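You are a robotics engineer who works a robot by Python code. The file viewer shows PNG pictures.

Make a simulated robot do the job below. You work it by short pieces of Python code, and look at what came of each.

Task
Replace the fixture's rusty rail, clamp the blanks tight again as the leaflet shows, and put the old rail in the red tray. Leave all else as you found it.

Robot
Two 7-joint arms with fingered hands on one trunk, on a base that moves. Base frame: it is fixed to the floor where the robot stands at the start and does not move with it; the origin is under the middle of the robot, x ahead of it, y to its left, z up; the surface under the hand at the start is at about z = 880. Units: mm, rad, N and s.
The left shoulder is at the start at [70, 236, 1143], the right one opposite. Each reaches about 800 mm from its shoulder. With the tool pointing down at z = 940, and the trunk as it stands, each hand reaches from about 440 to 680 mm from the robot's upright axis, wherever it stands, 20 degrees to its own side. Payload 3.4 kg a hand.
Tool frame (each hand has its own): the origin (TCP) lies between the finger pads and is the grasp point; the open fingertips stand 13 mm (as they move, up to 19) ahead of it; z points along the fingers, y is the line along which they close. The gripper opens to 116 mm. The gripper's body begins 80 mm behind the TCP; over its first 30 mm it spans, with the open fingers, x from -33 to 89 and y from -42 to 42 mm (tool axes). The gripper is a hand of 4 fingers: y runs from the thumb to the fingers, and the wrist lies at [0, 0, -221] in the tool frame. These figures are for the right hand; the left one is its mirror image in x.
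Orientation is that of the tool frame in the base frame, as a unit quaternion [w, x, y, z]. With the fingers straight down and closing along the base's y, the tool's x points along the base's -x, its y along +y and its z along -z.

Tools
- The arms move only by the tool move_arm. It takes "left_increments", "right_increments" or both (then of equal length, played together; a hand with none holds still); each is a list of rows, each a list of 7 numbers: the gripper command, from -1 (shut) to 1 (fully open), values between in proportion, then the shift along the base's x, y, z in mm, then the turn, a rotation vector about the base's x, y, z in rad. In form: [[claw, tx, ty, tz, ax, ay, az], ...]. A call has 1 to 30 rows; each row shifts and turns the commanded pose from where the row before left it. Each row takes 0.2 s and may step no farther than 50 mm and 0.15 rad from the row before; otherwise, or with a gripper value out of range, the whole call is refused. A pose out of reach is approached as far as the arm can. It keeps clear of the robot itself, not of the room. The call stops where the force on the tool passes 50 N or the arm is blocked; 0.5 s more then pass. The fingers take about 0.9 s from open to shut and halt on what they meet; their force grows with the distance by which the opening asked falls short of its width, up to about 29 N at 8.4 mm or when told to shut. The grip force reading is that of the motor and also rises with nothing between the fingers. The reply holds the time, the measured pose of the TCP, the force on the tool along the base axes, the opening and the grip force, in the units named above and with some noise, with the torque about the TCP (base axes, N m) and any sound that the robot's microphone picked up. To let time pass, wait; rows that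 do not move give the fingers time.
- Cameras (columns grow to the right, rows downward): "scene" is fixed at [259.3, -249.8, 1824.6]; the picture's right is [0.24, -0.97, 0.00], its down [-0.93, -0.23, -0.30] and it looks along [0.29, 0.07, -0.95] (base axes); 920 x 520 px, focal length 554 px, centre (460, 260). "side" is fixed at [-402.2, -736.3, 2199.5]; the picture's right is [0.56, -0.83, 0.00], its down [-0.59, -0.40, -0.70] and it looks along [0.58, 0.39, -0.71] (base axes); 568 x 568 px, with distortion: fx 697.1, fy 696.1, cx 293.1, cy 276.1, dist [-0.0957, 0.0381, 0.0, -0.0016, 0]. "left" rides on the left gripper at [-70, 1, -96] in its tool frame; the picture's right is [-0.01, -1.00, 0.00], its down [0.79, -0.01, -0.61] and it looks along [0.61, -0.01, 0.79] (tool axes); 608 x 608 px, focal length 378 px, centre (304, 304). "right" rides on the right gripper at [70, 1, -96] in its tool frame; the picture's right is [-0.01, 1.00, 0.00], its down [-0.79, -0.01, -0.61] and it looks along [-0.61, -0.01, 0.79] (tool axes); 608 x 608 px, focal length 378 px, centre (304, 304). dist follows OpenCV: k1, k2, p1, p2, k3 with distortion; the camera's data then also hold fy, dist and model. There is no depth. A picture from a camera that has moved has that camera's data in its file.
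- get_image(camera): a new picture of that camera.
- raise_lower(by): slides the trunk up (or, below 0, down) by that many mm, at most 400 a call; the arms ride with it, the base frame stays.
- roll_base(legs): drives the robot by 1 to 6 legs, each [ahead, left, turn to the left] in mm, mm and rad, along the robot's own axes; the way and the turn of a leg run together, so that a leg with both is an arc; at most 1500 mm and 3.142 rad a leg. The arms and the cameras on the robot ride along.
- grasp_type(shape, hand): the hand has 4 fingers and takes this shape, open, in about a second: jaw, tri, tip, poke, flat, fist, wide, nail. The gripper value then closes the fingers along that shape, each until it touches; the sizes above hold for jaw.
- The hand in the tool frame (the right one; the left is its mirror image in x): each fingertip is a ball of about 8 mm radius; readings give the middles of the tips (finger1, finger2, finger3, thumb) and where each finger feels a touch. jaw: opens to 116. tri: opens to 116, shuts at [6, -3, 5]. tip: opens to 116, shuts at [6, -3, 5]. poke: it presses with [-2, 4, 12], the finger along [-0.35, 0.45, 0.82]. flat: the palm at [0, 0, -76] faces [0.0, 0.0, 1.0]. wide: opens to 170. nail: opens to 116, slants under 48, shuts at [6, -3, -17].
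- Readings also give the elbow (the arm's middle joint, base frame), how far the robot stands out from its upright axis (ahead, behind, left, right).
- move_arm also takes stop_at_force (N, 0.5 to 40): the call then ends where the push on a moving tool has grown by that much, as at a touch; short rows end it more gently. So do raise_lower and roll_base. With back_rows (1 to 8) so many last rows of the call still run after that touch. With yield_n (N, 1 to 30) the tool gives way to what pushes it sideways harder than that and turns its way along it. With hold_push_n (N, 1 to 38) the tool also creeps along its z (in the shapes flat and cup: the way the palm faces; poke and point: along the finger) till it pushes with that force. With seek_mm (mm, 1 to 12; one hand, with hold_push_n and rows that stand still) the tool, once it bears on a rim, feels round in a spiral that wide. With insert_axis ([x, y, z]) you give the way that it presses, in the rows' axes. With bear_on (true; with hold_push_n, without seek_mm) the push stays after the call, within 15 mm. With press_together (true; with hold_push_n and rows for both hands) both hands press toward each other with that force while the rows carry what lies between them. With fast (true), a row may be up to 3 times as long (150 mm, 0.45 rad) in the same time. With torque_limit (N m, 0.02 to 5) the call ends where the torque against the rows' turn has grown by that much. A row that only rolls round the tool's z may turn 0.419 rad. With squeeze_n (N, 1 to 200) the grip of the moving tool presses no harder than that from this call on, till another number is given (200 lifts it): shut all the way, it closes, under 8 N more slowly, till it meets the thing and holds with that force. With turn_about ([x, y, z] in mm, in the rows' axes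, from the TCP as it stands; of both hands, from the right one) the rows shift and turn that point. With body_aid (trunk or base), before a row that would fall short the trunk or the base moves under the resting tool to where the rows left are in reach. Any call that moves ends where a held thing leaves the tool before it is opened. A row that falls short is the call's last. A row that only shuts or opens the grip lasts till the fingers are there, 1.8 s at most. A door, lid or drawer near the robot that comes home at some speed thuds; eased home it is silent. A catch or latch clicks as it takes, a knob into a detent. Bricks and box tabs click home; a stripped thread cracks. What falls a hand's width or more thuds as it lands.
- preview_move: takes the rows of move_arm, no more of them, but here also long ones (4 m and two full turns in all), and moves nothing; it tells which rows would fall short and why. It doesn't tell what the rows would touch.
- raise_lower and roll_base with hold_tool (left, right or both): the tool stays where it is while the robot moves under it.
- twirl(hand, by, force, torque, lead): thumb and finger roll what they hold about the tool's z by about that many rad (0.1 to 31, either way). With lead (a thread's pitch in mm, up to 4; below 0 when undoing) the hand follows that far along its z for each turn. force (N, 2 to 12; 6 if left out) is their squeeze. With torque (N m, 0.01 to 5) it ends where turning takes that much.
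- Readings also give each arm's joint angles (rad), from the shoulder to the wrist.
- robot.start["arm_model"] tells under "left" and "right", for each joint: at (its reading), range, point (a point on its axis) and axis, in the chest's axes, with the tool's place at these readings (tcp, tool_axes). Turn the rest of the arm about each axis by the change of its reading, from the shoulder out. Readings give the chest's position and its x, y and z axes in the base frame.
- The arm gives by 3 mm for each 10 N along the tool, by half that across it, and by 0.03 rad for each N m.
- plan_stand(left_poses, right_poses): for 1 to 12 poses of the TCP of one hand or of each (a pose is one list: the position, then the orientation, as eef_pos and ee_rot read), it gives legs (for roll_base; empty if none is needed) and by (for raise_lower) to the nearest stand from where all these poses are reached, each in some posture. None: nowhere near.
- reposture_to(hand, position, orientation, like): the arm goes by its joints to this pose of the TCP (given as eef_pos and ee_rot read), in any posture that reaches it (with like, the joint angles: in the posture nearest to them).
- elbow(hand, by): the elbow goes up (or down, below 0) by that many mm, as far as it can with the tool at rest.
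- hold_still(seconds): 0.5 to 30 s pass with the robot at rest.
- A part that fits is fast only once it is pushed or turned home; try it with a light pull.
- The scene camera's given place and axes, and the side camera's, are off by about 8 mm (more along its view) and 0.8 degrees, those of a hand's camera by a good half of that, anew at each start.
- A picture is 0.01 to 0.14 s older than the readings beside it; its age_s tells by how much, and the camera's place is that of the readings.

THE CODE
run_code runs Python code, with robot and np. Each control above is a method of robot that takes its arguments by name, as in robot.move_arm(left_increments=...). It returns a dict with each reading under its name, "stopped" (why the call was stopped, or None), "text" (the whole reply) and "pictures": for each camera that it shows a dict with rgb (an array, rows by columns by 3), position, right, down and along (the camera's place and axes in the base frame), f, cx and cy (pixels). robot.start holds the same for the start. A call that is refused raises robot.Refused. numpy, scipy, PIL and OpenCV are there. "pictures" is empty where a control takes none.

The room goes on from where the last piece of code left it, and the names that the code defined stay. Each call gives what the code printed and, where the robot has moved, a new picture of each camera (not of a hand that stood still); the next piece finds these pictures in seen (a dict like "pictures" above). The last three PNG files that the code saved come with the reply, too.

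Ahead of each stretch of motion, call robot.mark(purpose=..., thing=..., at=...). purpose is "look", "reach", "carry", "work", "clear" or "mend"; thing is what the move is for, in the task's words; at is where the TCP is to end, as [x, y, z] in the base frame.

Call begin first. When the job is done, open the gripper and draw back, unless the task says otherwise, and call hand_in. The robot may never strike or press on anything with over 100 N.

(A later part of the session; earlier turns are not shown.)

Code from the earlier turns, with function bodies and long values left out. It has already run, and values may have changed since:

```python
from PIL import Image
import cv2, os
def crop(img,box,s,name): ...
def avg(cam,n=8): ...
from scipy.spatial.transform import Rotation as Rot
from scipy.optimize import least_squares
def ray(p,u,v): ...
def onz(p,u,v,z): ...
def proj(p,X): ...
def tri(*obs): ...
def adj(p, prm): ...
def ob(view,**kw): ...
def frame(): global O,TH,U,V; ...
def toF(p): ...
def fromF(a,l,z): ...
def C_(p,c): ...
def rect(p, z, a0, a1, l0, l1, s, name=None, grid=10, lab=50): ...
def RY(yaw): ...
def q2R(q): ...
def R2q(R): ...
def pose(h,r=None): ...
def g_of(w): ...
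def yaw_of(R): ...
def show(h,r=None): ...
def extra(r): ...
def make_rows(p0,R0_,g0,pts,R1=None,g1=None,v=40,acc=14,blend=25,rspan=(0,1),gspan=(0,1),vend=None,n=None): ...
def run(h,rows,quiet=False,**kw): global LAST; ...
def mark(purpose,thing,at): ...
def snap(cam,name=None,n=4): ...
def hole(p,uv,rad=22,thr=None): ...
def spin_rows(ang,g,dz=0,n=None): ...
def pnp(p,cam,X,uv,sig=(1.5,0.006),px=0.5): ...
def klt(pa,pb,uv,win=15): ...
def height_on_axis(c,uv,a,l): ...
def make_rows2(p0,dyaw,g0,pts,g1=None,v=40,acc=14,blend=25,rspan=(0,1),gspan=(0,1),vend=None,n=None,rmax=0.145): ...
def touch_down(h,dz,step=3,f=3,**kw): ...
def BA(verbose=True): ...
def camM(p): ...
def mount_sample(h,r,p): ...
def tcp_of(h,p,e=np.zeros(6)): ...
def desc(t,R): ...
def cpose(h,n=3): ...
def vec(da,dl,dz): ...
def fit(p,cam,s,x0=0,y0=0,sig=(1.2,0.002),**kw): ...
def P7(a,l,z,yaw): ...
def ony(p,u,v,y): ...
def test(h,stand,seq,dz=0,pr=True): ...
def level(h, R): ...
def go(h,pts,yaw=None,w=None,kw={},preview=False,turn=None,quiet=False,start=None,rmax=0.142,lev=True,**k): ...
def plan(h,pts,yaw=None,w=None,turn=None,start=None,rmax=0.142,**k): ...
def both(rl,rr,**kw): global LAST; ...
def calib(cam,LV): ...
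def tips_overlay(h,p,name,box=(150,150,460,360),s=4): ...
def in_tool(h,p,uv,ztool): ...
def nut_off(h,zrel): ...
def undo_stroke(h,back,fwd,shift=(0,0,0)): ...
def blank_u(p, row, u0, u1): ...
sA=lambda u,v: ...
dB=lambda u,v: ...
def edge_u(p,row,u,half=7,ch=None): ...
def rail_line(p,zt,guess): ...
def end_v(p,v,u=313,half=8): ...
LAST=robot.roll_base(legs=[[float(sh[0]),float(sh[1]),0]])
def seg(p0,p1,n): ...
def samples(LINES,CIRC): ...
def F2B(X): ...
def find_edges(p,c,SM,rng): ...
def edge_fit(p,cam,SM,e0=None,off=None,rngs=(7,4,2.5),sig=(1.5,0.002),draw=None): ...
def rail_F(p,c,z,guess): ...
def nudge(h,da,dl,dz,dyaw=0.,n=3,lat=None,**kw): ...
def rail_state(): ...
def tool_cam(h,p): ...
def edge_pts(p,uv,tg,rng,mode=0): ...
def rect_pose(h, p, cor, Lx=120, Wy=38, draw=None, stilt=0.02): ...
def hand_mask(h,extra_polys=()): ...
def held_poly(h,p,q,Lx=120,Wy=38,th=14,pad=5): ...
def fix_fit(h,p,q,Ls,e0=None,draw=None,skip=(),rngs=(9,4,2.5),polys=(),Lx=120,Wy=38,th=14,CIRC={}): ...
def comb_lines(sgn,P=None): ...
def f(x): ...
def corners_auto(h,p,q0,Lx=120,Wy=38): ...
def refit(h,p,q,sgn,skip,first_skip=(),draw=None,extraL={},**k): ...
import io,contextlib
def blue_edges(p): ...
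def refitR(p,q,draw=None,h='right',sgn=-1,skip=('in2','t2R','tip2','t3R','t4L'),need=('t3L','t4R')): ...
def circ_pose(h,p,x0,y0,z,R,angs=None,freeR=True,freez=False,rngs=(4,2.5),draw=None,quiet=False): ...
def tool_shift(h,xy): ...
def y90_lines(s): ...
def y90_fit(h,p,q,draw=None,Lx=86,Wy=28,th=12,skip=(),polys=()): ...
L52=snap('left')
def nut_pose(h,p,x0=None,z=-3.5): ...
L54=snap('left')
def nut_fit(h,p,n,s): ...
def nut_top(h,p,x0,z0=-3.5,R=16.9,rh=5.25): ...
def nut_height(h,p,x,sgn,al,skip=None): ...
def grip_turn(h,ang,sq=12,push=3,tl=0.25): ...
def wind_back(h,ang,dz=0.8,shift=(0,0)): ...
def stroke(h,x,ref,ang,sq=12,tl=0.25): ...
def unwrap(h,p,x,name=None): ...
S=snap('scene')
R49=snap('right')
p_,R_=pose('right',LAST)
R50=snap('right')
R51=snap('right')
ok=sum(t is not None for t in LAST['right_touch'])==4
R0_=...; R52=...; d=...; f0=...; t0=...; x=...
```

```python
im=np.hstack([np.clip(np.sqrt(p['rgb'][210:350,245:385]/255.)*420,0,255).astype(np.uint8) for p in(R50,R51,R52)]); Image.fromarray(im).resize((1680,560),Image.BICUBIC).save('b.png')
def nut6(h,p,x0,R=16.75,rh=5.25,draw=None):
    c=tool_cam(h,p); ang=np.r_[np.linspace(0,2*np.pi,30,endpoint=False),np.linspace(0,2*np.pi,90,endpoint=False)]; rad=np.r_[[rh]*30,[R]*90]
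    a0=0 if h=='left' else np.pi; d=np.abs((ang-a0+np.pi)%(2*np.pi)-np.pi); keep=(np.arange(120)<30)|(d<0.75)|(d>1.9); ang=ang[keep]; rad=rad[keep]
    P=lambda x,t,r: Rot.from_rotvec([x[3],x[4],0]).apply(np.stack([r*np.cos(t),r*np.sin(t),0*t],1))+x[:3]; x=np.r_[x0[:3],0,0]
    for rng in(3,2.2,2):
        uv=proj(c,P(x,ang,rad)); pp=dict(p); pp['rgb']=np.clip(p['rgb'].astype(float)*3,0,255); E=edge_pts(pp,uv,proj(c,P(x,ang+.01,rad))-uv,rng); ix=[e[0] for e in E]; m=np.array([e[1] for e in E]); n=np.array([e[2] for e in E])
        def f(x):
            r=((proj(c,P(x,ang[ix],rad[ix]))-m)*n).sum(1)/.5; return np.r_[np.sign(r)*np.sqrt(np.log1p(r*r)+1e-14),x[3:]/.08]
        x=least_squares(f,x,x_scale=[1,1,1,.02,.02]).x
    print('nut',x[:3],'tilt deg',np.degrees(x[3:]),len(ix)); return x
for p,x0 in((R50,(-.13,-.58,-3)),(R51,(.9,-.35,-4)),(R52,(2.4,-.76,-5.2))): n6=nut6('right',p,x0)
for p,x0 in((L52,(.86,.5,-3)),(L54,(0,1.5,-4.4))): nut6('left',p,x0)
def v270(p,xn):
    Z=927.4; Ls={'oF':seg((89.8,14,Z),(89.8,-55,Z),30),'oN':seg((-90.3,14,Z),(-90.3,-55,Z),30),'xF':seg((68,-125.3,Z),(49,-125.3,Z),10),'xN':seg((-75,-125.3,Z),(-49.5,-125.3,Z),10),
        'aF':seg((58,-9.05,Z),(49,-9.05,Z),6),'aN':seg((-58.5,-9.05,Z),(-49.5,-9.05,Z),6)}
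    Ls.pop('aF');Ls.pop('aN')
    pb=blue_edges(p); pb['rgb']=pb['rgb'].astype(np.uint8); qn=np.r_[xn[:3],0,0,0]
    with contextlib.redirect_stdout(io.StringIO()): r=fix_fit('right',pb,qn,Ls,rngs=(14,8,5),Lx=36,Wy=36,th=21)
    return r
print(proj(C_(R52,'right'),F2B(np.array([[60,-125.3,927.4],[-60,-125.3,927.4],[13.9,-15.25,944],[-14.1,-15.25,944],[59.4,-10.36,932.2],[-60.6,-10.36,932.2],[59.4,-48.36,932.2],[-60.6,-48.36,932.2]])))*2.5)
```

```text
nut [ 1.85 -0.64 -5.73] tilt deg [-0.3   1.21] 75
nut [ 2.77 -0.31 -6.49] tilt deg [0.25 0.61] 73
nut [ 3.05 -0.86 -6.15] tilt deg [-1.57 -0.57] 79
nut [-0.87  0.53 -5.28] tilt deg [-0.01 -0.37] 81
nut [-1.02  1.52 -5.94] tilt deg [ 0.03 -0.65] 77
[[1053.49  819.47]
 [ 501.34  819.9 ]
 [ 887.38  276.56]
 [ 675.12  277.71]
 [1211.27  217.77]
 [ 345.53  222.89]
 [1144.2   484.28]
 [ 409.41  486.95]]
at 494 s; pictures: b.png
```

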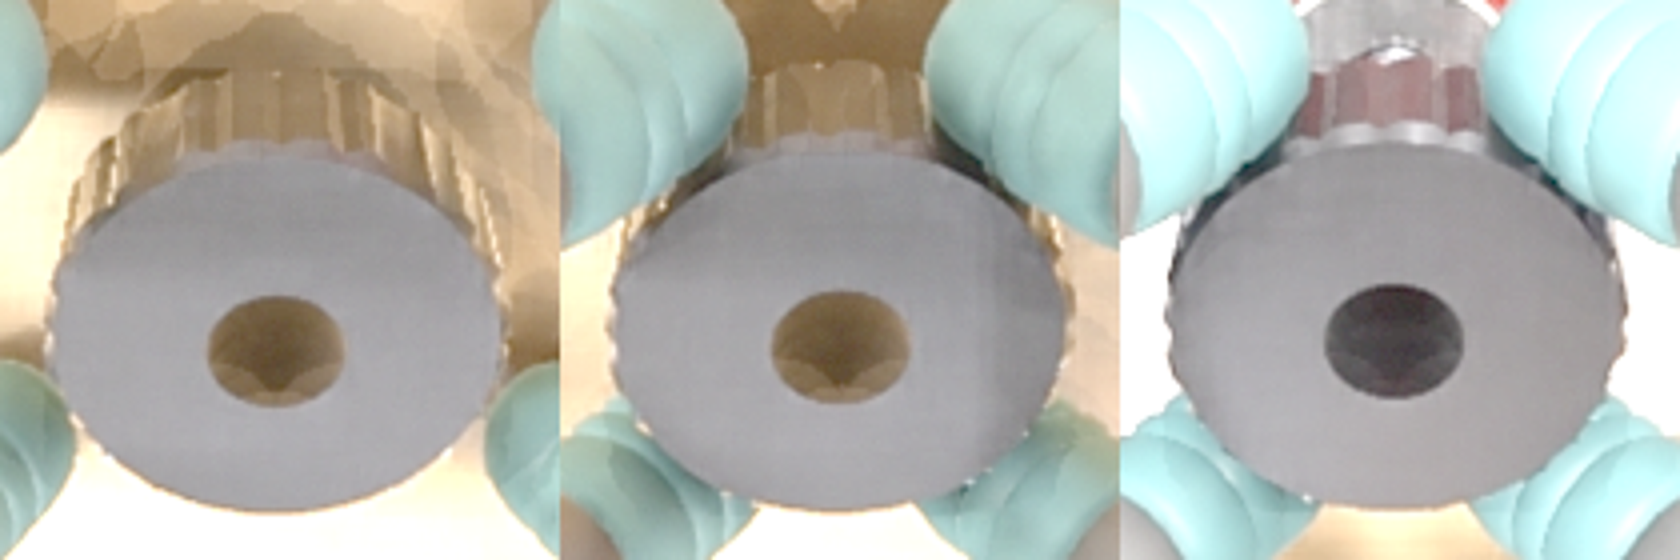

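```python
def v270(p,xn,draw=None):
    Z=927.4; Ls={'oF':seg((89.8,14,Z),(89.8,-55,Z),30),'oN':seg((-90.3,14,Z),(-90.3,-55,Z),30),'xF':seg((68,-125.3,Z),(49,-125.3,Z),10),'xN':seg((-75,-125.3,Z),(-49.5,-125.3,Z),10)}
    qn=np.r_[xn[:3],0,0,0]; pb=blue_edges(p); pb['rgb']=pb['rgb'].astype(np.uint8)
    SM=samples(Ls,{}); e,c,res,_=edge_fit(pb,'right',SM,rngs=(10,6,4),sig=(2.5,.003))
    Ls.update({'sE':seg((11,-15.25,943.8),(-11,-15.25,943.8),14),'sF':seg((14.09,-18,943.8),(14.09,-40,943.8),10),'sN':seg((-13.91,-18,943.8),(-13.91,-40,943.8),10)})
    SM=samples(Ls,{'w':((-0.03,-57.55,947.8),13,np.pi/2+np.linspace(-.55,.55,10))})
    e,c,res,_=edge_fit(p,'right',SM,e0=e,rngs=(4,3,2),sig=(2.5,.003),draw=draw); t,R=tcp_of('right',p,e); print(res); print('true TCP',desc(t,R)); return t,R
t,R=v270(R52,x,'a.png'); print('nut bottom',toF(t+R.apply([0.8,-0.35,16.5])))
```

```text
{'oF': 0.1, 'oN': 0.0, 'xF': -0.1, 'xN': -1.3, 'sE': 0.1, 'sF': -1.2, 'sN': -0.2, 'w': 1.6}
true TCP [  1.42 -61.3  984.05] yaw -90.10 tilt [-1.09 -0.63]
nut bottom [  0.76 -60.68 967.55]
at 494 s; pictures: a.png
```

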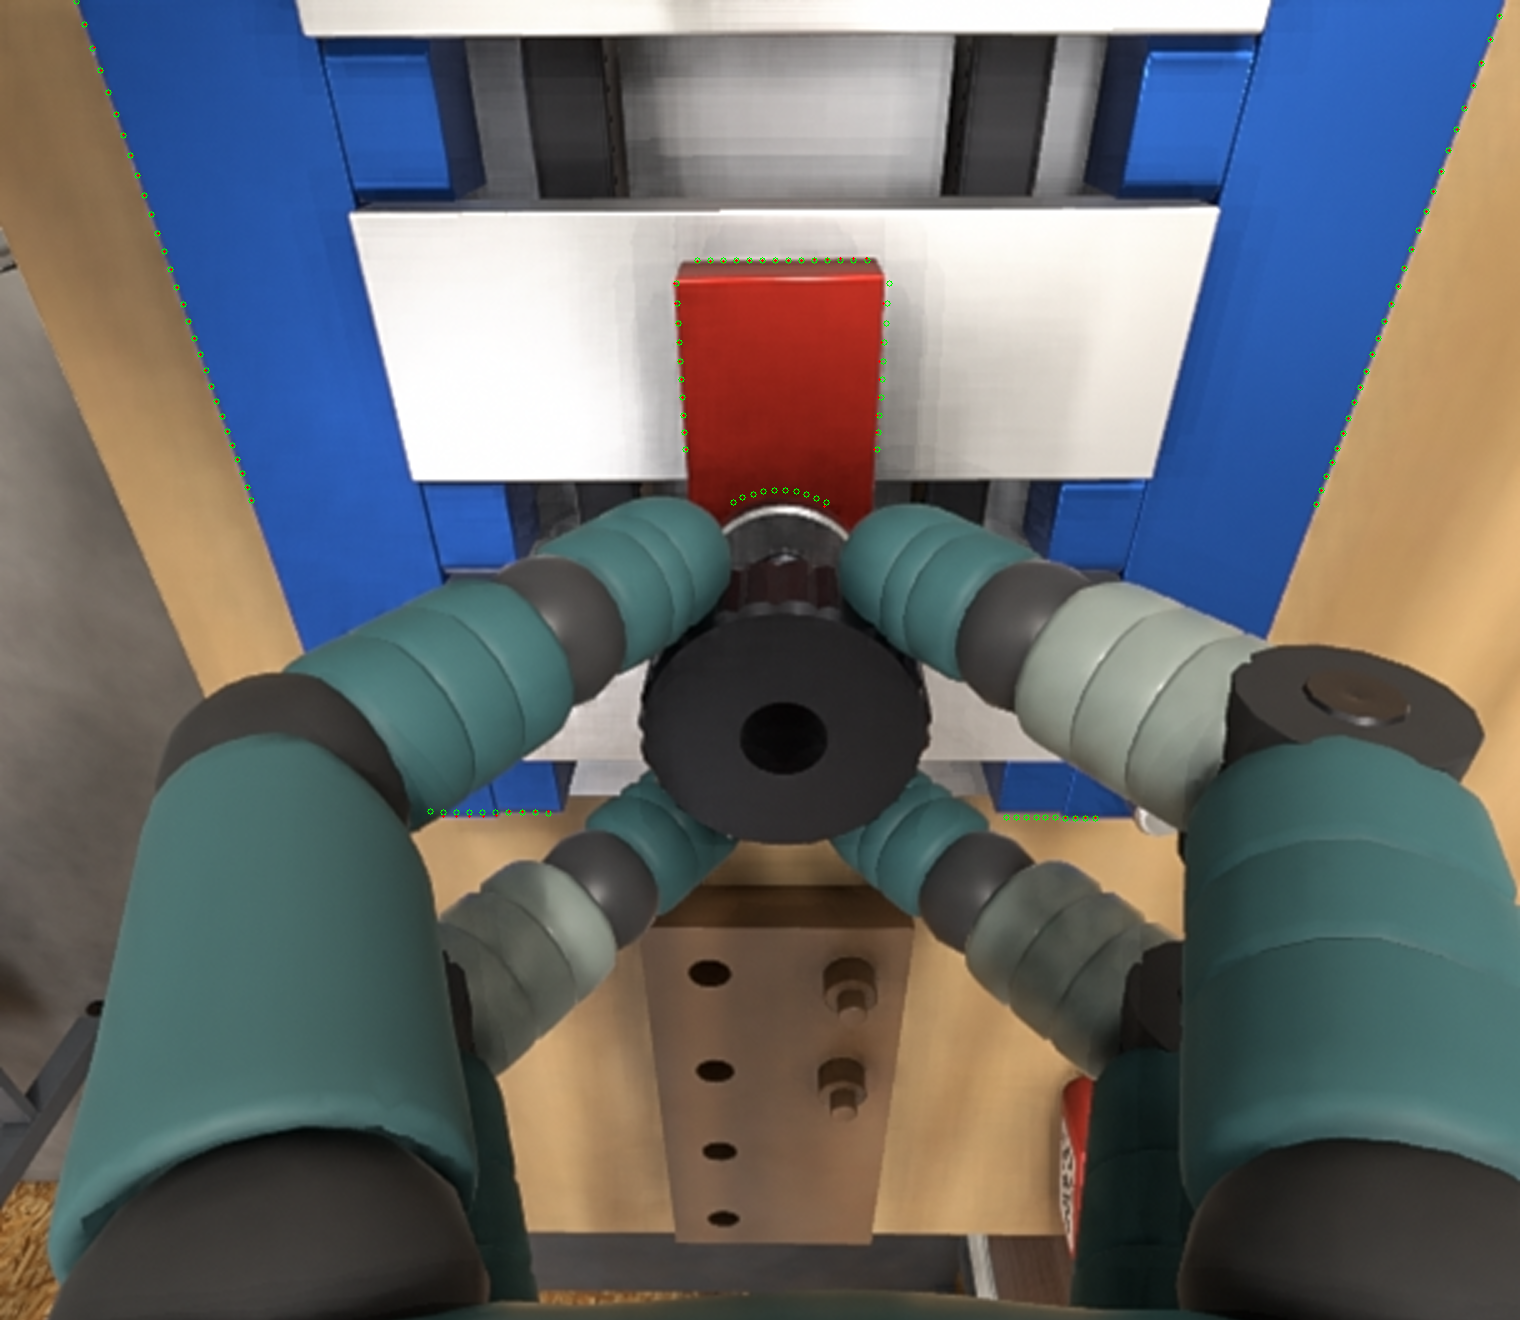

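```python
def v270(p,xn,draw=None):
    Z=927.4; Ls={'oF':seg((89.8,14,Z),(89.8,-55,Z),30),'oN':seg((-90.3,14,Z),(-90.3,-55,Z),30),'xF':seg((68,-125.3,Z),(49,-125.3,Z),10),'xN':seg((-75,-125.3,Z),(-49.5,-125.3,Z),10)}
    pb=blue_edges(p); pb['rgb']=pb['rgb'].astype(np.uint8)
    e,c,res,_=edge_fit(pb,'right',samples(Ls,{}),rngs=(10,6),sig=(1.5,.002))
    Ls.update({'sE':seg((11,-15.25,932.2),(-11,-15.25,932.2),14),'sF':seg((13.9,-18,943.8),(13.9,-40,943.8),6),'sN':seg((-13.7,-18,943.8),(-13.7,-40,943.8),6),
      'b3a':seg((55,-48.2,932.2),(20,-48.3,932.2),8),'b3b':seg((-55,-48.5,932.2),(-20,-48.4,932.2),8)})
    SM=samples(Ls,{'w':((-0.03,-57.55,947.8),13,np.pi/2+np.linspace(-.5,.5,10))})
    e,c,res,_=edge_fit(p,'right',SM,e0=e,rngs=(6,3,2),sig=(2.5,.003),draw=draw); t,R=tcp_of('right',p,e); print(res); print('true TCP',desc(t,R)); return t,R
t,R=v270(R52,x,'a.png'); print('nut bottom',toF(t+R.apply([0.8,-0.35,16.5])))
```

```text
{'oF': 0.0, 'oN': -0.0, 'xF': -0.2, 'xN': 0.2, 'b3a': 0.1, 'b3b': 0.0, 'w': 0.6}
true TCP [  0.05 -60.41 984.06] yaw -90.05 tilt [-0.36 -0.7 ]
nut bottom [ -0.41 -59.81 967.55]
at 494 s; pictures: a.png
```

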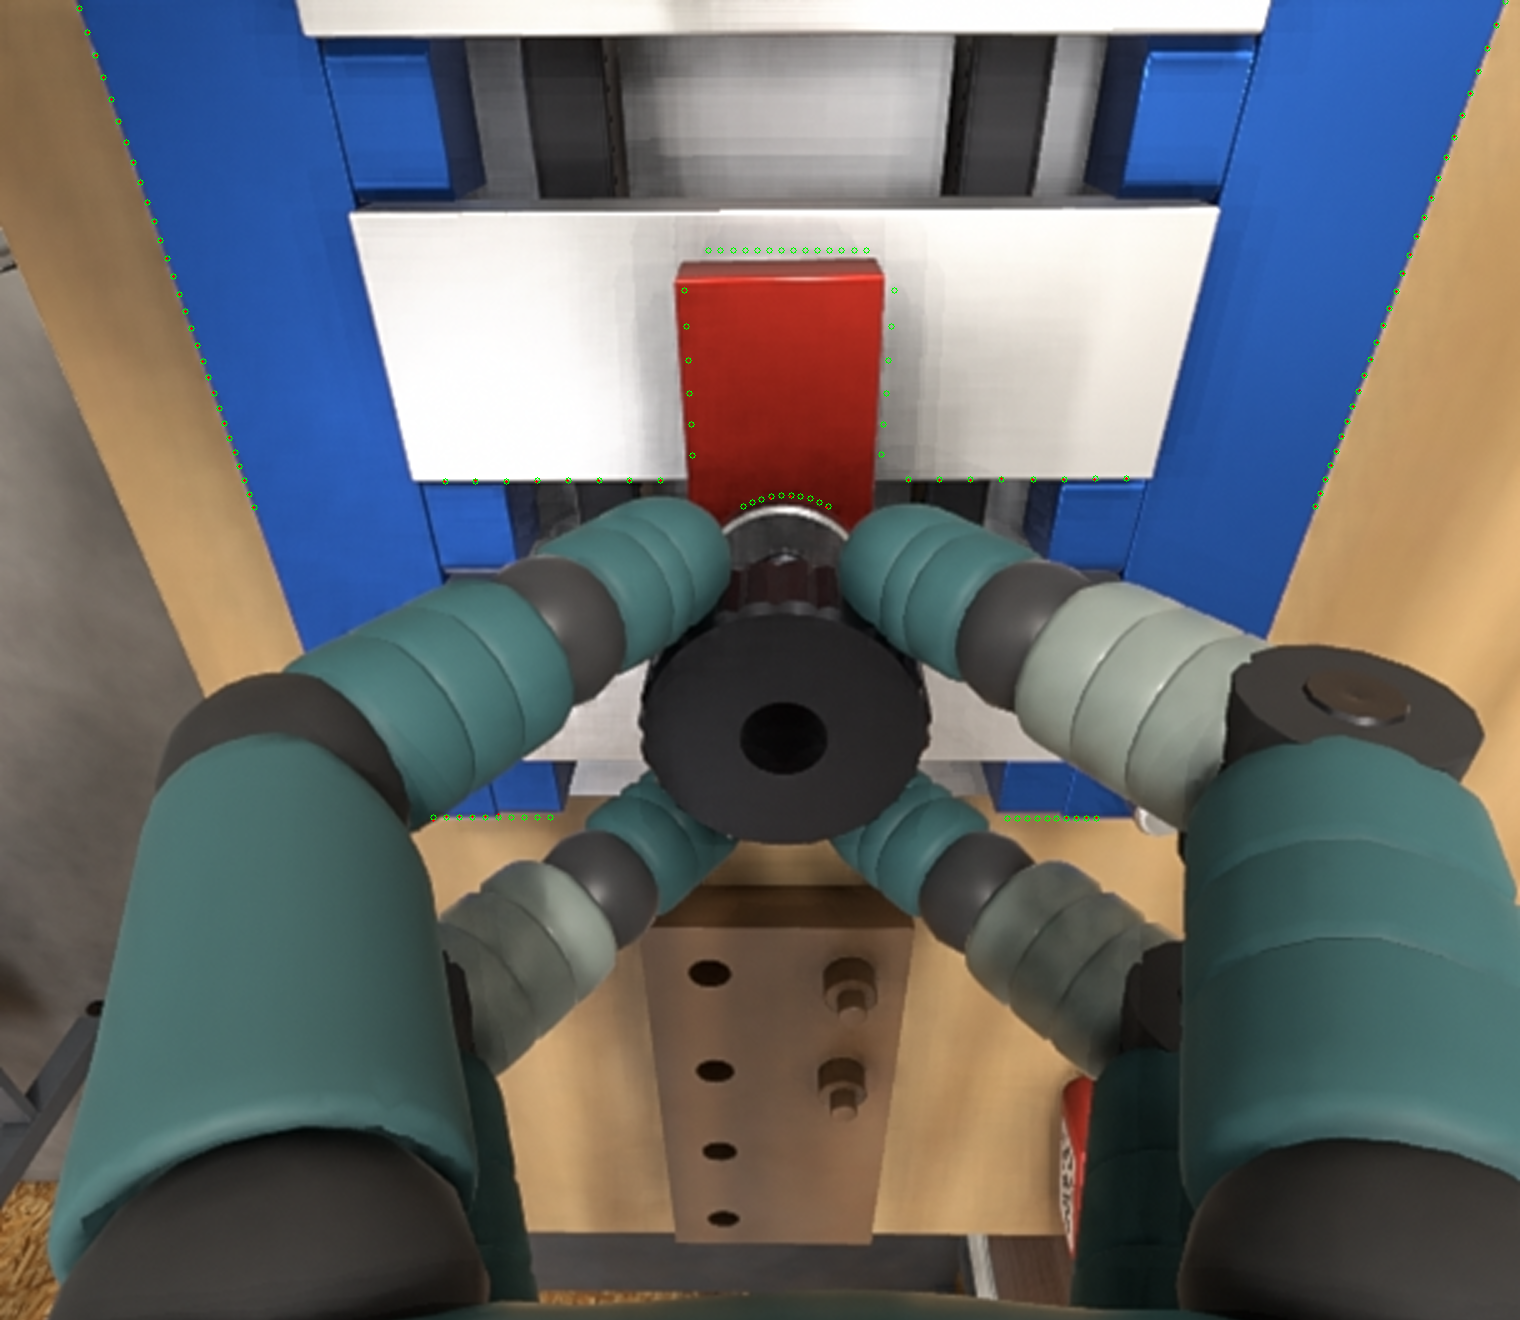

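```python
def v270(p,draw=None):
    Z=927.4; Ls={'oF':seg((89.8,14,Z),(89.8,-55,Z),30),'oN':seg((-90.3,14,Z),(-90.3,-55,Z),30),'xF':seg((68,-125.3,Z),(49,-125.3,Z),10),'xN':seg((-75,-125.3,Z),(-49.5,-125.3,Z),10),
       'tF':seg((59,-67.1,Z),(51,-67.1,Z),8),'tN':seg((-59.5,-67.1,Z),(-52,-67.1,Z),8)}
    pb=blue_edges(p); pb['rgb']=pb['rgb'].astype(np.uint8)
    e,c,res,_=edge_fit(pb,'right',samples(Ls,{}),rngs=(10,6,3),sig=(2.5,.002)); t,R=tcp_of('right',p,e); print(res); print('true TCP',desc(t,R))
    if draw:
        im=cv2.resize(p['rgb'],None,fx=4,fy=4,interpolation=cv2.INTER_CUBIC)
        E={'t0':seg((59,9,Z),(48,9,Z),6),'t1':seg((59,-9,Z),(48,-9,Z),6),'t2':seg((-59,9,Z),(-48,9,Z),6),'t3':seg((-59,-9,Z),(-48,-9,Z),6),'sE':seg((11,-15.25,932.2),(-11,-15.25,932.2),8),'sT':seg((11,-15.25,943.8),(-11,-15.25,943.8),8),'b':seg((55,-48.2,932.2),(-55,-48.5,932.2),16),'b2':seg((55,-10.2,932.2),(-55,-10.5,932.2),16)}; E.update(Ls)
        for u in proj(c,F2B(np.array([s[1] for s in samples(E,{'w':((-0.1,-58,947.8),13,np.pi/2+np.linspace(-.5,.5,6)),'s':((-0.1,-58,948),5,np.pi/2+np.linspace(-.5,.5,4))})]))): cv2.circle(im,(int(u[0]*4),int(u[1]*4)),3,(0,255,0),1)
        Image.fromarray(im[0:1400,440:2060]).save(draw)
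    return t,R,c
t,R,c=v270(R52,'a.png'); print('nut bottom',toF(t+R.apply([0.8,-0.35,16.5])))
print('strap end top',toF(onz(c,781/2.5,278.5/2.5,943.8)),'bottom',toF(onz(c,781/2.5,260/2.5,932.2)),'washer',toF(onz(c,785/2.5,507/2.5,947.6)))
```

```text
{'oF': -0.0, 'oN': -0.0, 'xF': -2.0, 'xN': 0.5, 'tF': 0.4, 'tN': 0.1}
true TCP [  0.03 -61.09 984.39] yaw -90.04 tilt [-0.34 -0.62]
nut bottom [ -0.41 -60.46 967.89]
strap end top [ -1.01 -17.25 943.8 ] bottom [ -0.89 -17.12 932.2 ] washer [ -0.16 -47.14 947.6 ]
at 494 s; pictures: a.png
```

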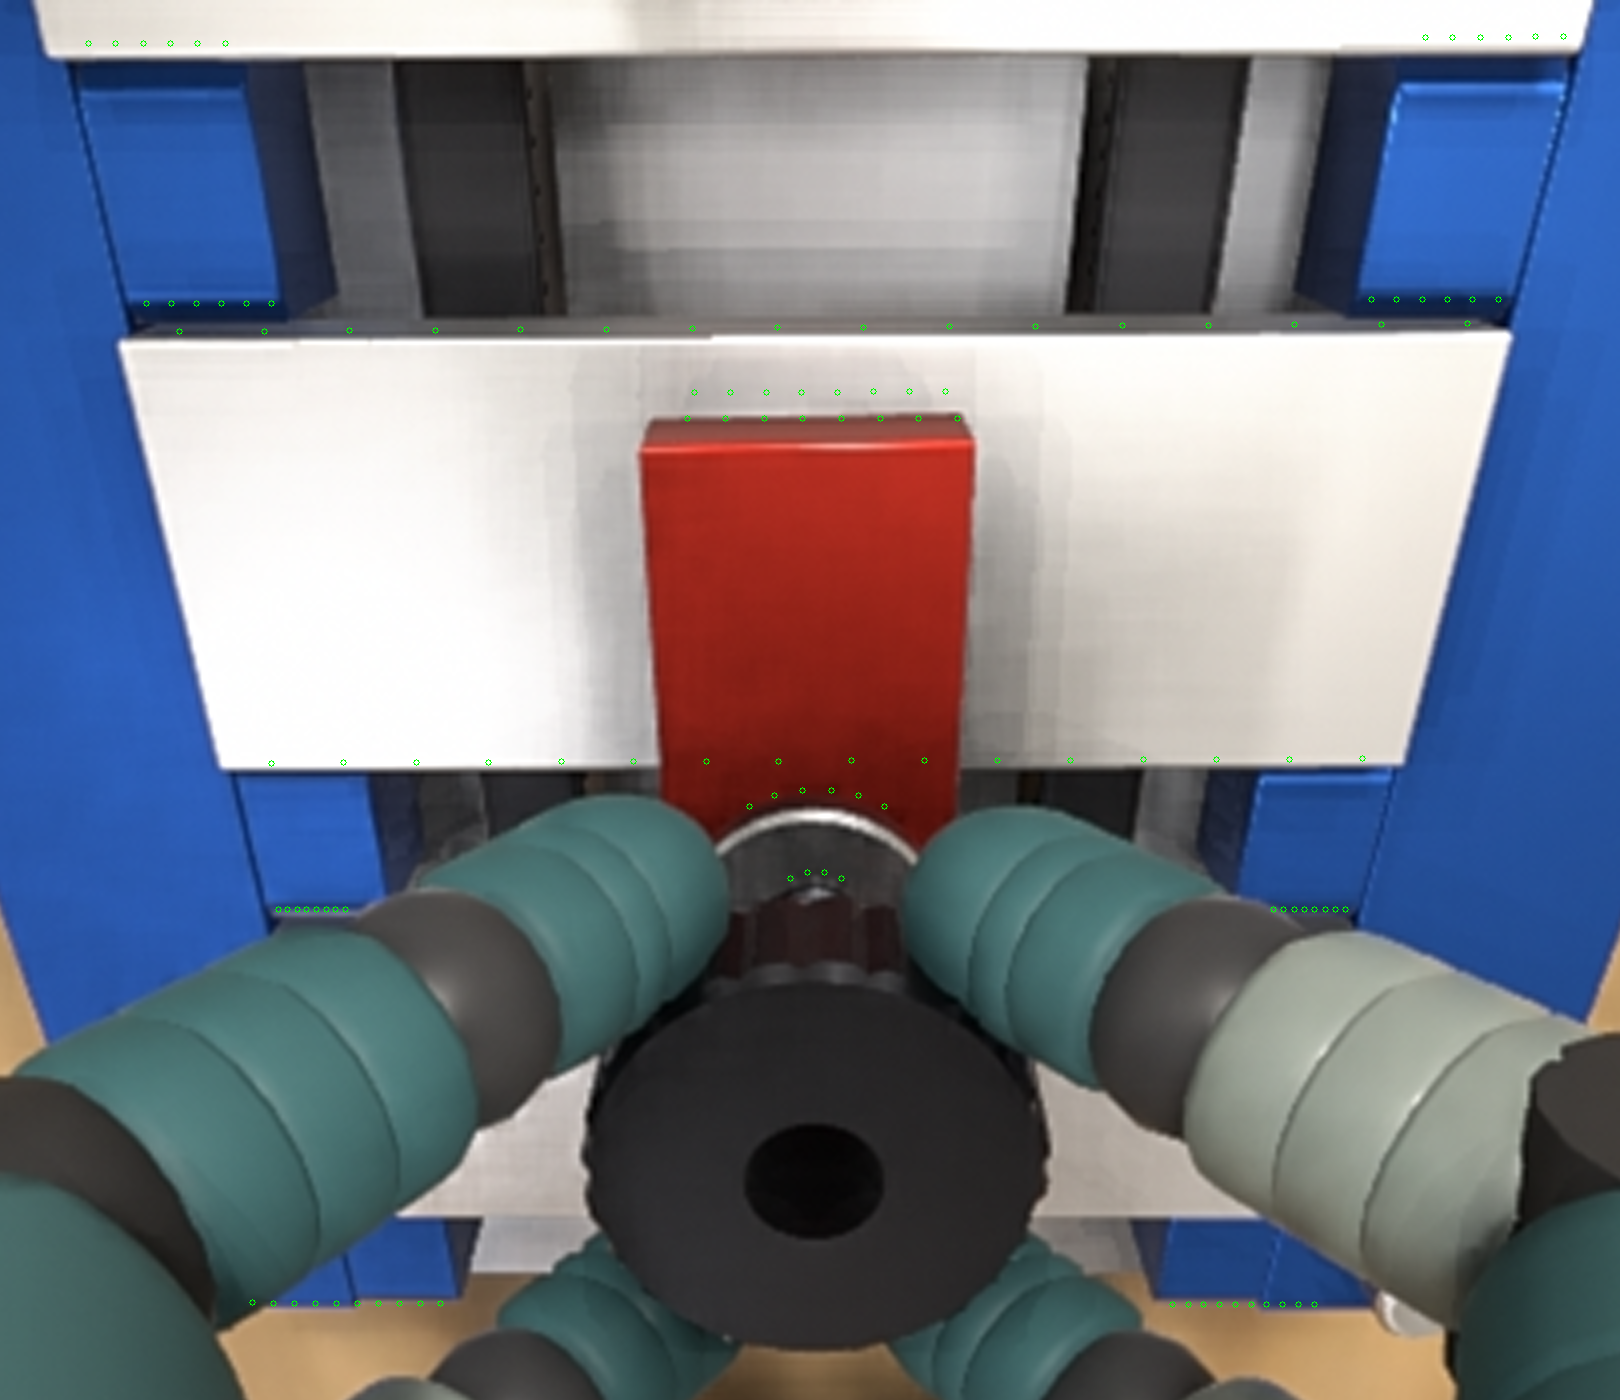

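```python
t_,R_=cpose('right'); lv=level('right',R_); print(np.degrees(lv))
run('right',[[-1]+vec(0.05,0.05,-2.1)+[float(lv[0]/3),float(lv[1]/3),0]]*3,stop_at_force=3)
R53=snap('right'); n6=nut6('right',R53,n6); t,R,c=v270(R53,'a.png'); print('nut bottom',toF(t+R.apply([0.8,-0.35,16.5])))
```

```text
[ 0.44 -0.42  0.  ]
right t 494.9 F-frame [  1.67 -57.45 979.4 ] yaw-TH -90.19 tilt [-0.28  0.2 ] F [ 0.28  0.09 -1.  ] T [-0.02, 0.0, -0.01] w 20.3 gf 11.8 stop None
    ['right_touch: [[14.6, 10.9, 2.9], [-14.1, 8.6, 2.5], [-14.6, -9.9, 3.6], [14.7, -10.8, 3.5]]', "right joints allow a turn about the tool's z of: [5.061, -1.222]"]
nut [ 2.81 -0.61 -6.1 ] tilt deg [-0.83  0.4 ] 81
{'oF': 0.0, 'oN': 0.0, 'xF': -0.3, 'xN': -0.0, 'tF': 0.0, 'tN': 0.0}
true TCP [ -0.42 -61.99 978.74] yaw -90.13 tilt [-0.04  0.14]
nut bottom [ -0.78 -61.15 962.24]
at 495 s; pictures: scene, right, side, a.png
```

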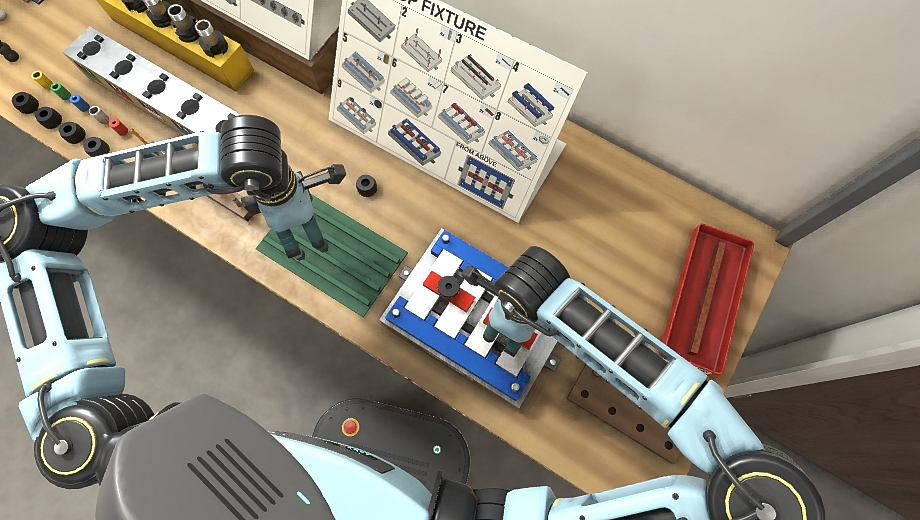

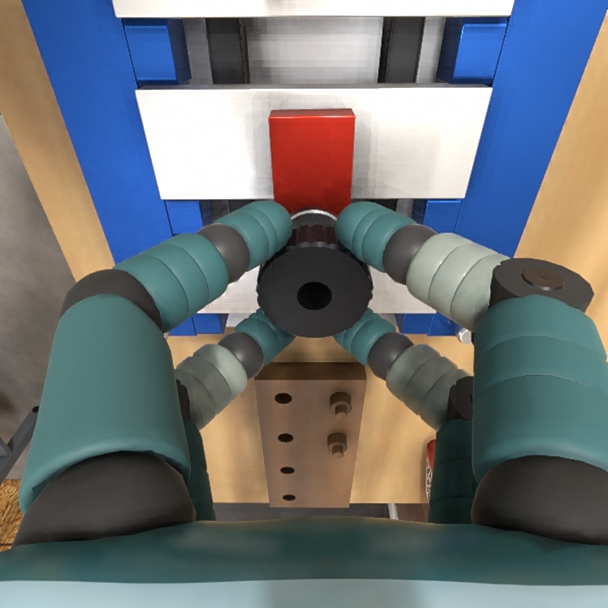

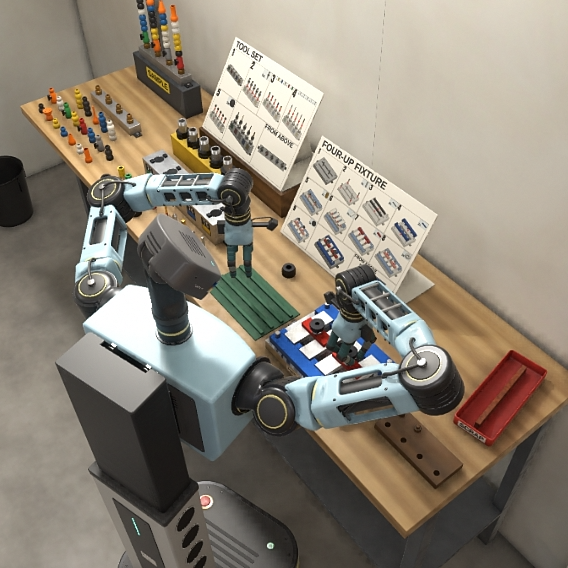

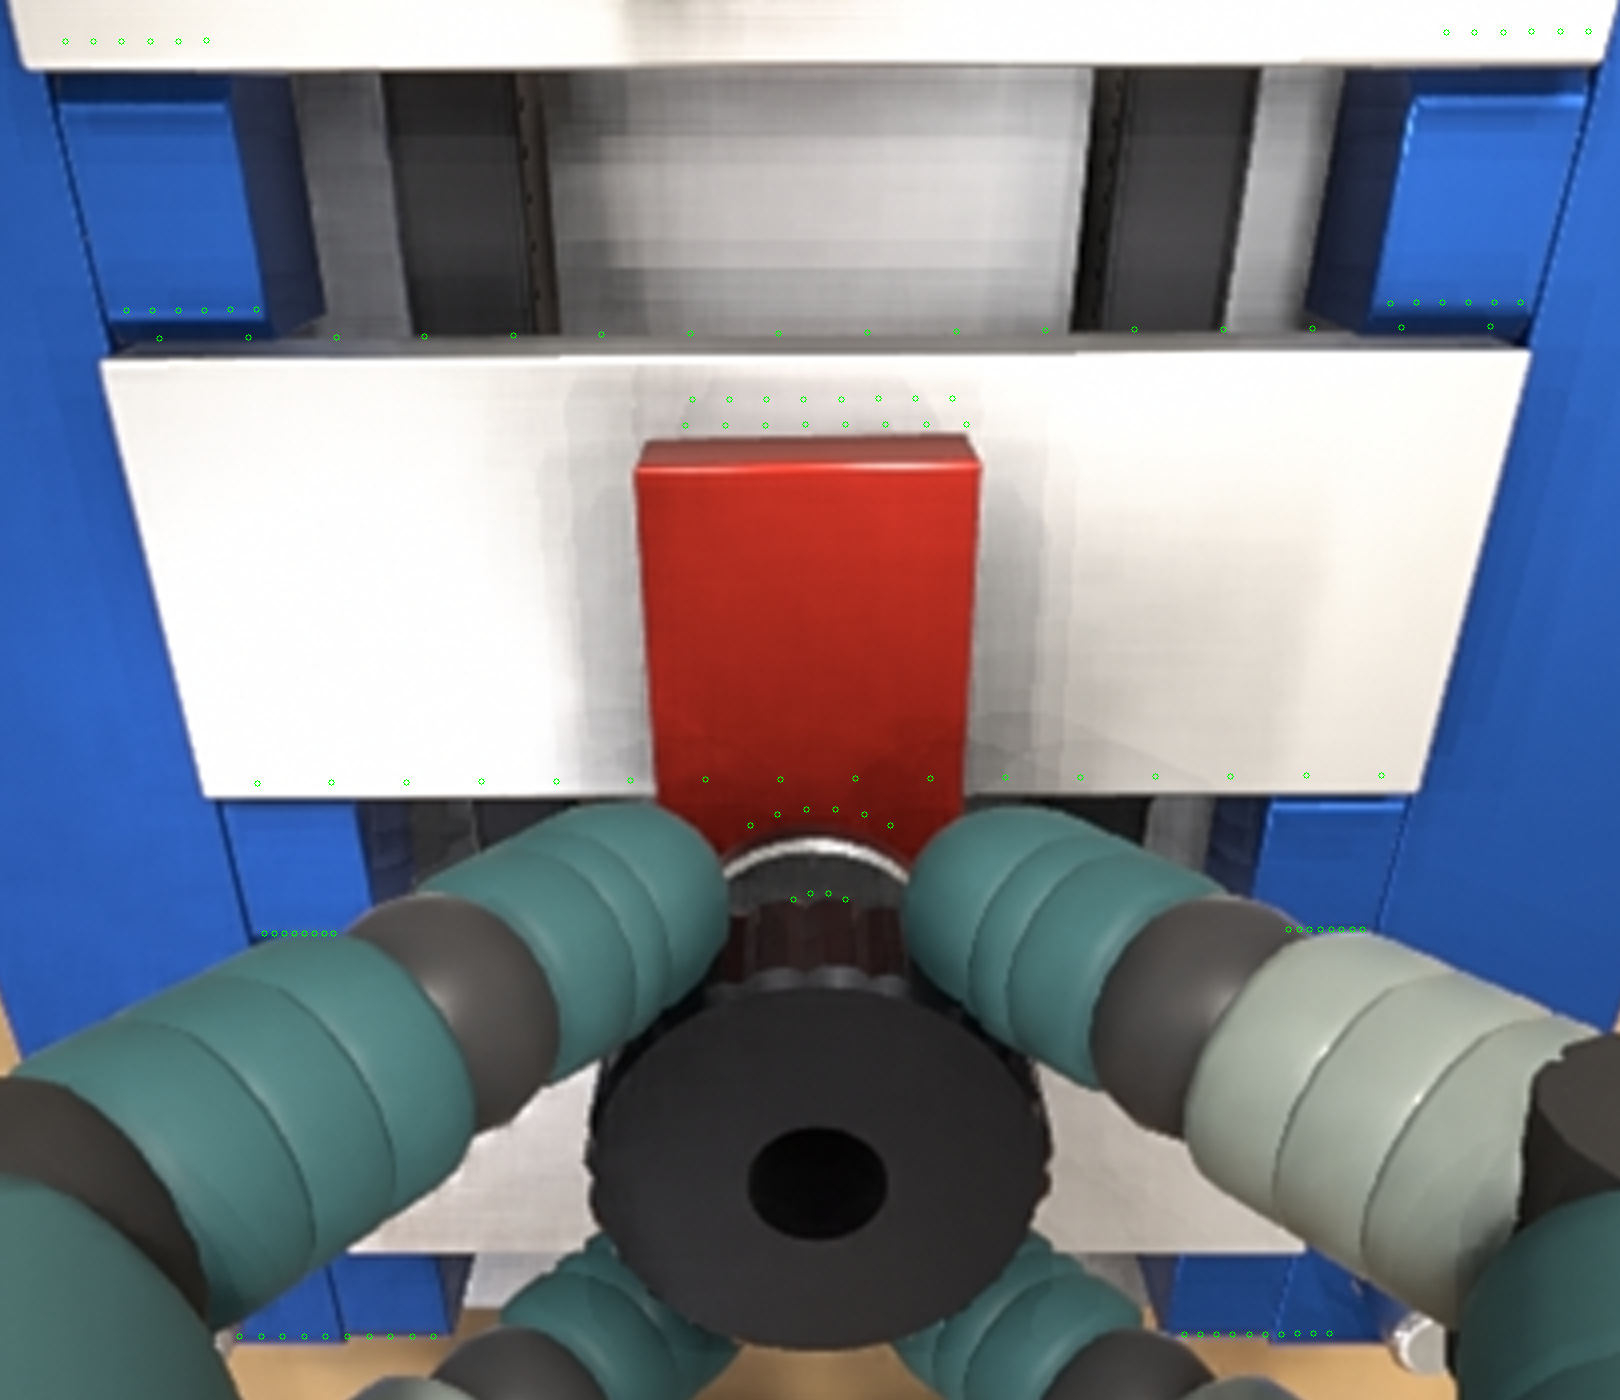

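```python
g=-1.
run('right',[[g]+vec(0.3,0.3,-1.0)+[0,0,0]]+[[g,0,0,-1.6,0,0,0]]*6,stop_at_force=3.5)
R54=snap('right'); n6=nut6('right',R54,n6); t,R,c=v270(R54); print('nut bottom',toF(t+R.apply([0.8,-0.35,16.5])))
```

```text
right t 496.5 F-frame [  1.48 -58.15 971.1 ] yaw-TH -90.19 tilt [-0.08  0.48] F [-0.   -0.95  2.3 ] T [0.0, 0.0, -0.01] w 20.5 gf 11.6 stop None
    ['right_touch: [[14.4, 9.3, 2.9], [-14.2, 9.7, 3.5], [-14.5, -9.7, 2.5], [15.3, -11.2, 3.0]]', "right joints allow a turn about the tool's z of: [5.061, -1.222]"]
nut [ 2.69 -0.56 -6.19] tilt deg [-0.16  0.36] 79
{'oF': 0.0, 'oN': -0.0, 'xF': 0.1, 'xN': 0.0}
true TCP [  0.31 -60.93 970.28] yaw -90.13 tilt [-0.21  0.24]
nut bottom [ -0.09 -60.06 953.79]
at 497 s; pictures: scene, right, side
```

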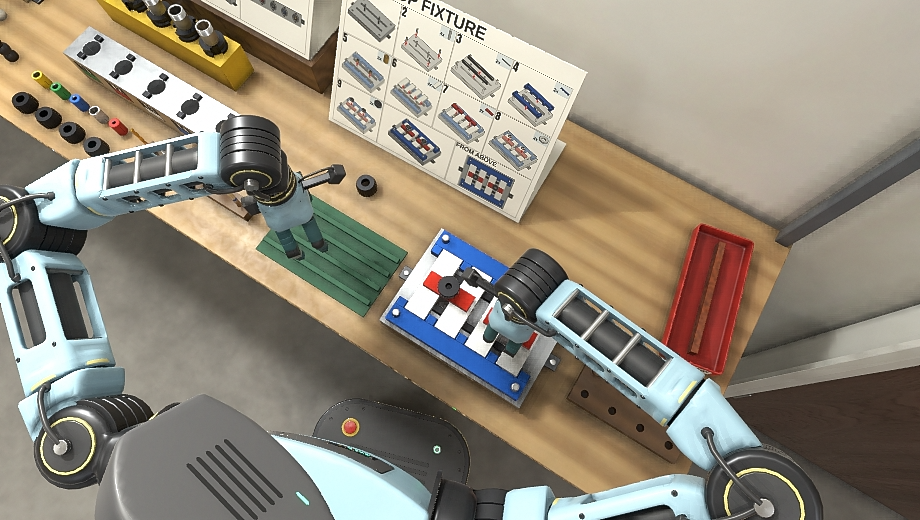

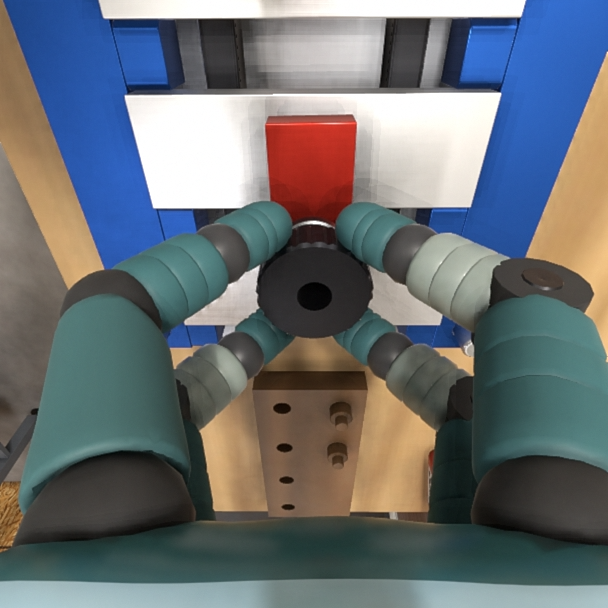

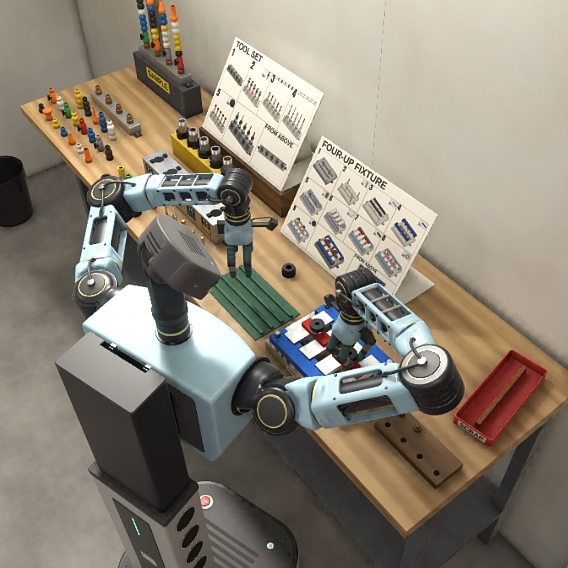

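```python
mark('work','nut',(0,-58,965))
y0=yaw_of(pose('right',LAST)[1])
run('right',spin_rows(-4.71,-1,n=20),hold_push_n=3,torque_limit=0.25); print('turned',(y0-yaw_of(pose('right',LAST)[1]))%(2*np.pi))
R55=snap('right'); x=nut_top('right',R55,(1.5,-0.5),-4.5,R=17.2)
```

```text
right t 501.2 F-frame [  1.17 -56.57 969.8 ] yaw-TH 0.15 tilt [-0.38  0.17] F [-0.92  0.23  3.5 ] T [-0.02, 0.0, 0.07] w 21.3 gf 11.8 stop None
    ['right_touch: [[14.4, 10.1, 1.9], [-13.9, 9.5, 2.1], [-14.5, -8.4, 3.2], [14.6, -11.4, 3.3]]', "right joints allow a turn about the tool's z of: [0.349, -5.934]"]
turned 4.706585749171797
nut top [ 1.27 -0.08 -4.58] 79
at 501 s; pictures: scene, right, side
```

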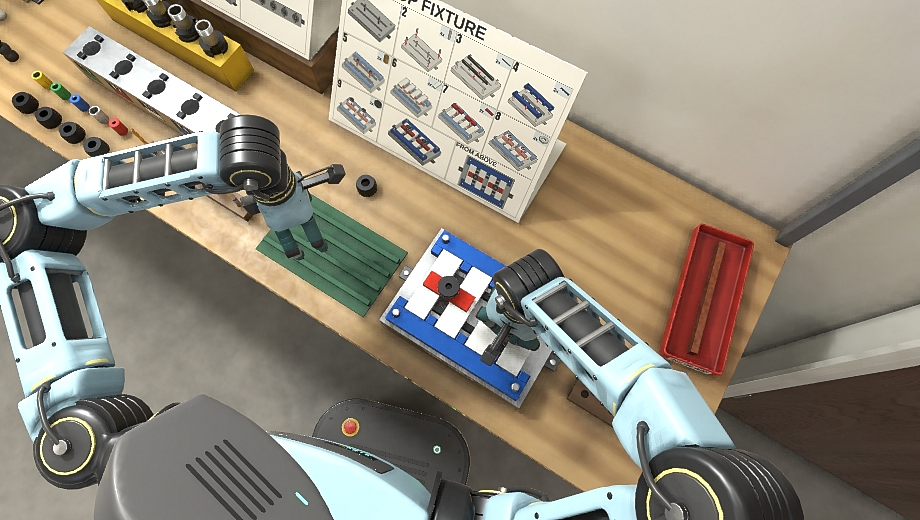

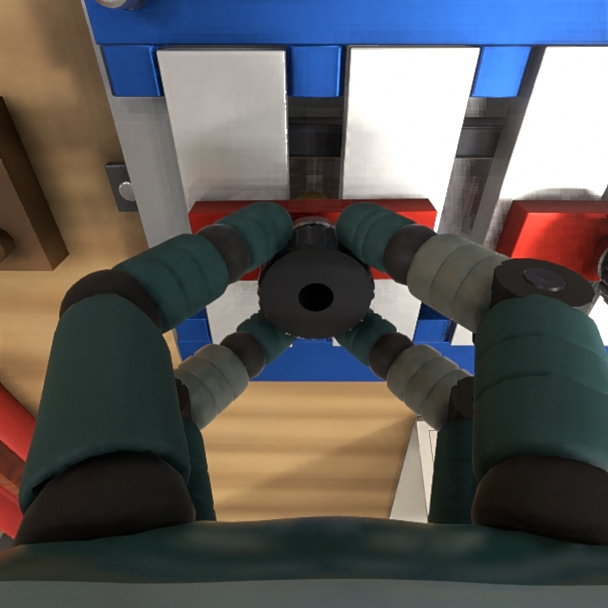

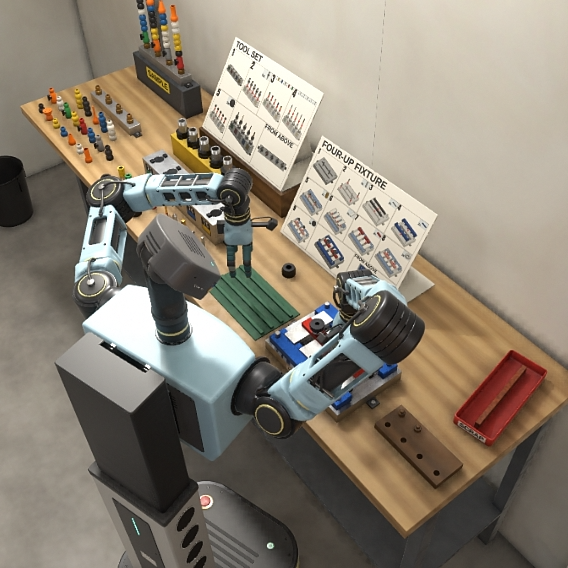

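```python
nut_height('right',R55,x,-1,(-0.15,-58))
wind_back('right',5.35,dz=0.9); show('right'); print(extra(LAST))
R56=snap('right'); x=nut_top('right',R56,(0.6,-0.4),-4.0,R=17.2)
```

```text
TCP [  1.19 -57.75 971.45] yaw 0.38 tilt [-0.6  -0.23] nut top on axis (np.float64(976.1499999999671), np.float64(0.5623576062459088)) by size [ -0.04 -57.82 976.05]
right t 505.5 F-frame [ -0.32 -57.48 968.8 ] yaw-TH -53.08 tilt [-0.01  0.36] F [-0.06 -0.13  0.4 ] T [0.0, -0.01, -0.02] w 27.1 gf 0.1 stop None
['right_touch: [-, -, [-13.1, -11.6, 3.4], -]', "right joints allow a turn about the tool's z of: [5.585, -0.524]"]
nut top [ 0.92  0.13 -5.02] 86
at 506 s; pictures: scene, right, side
```

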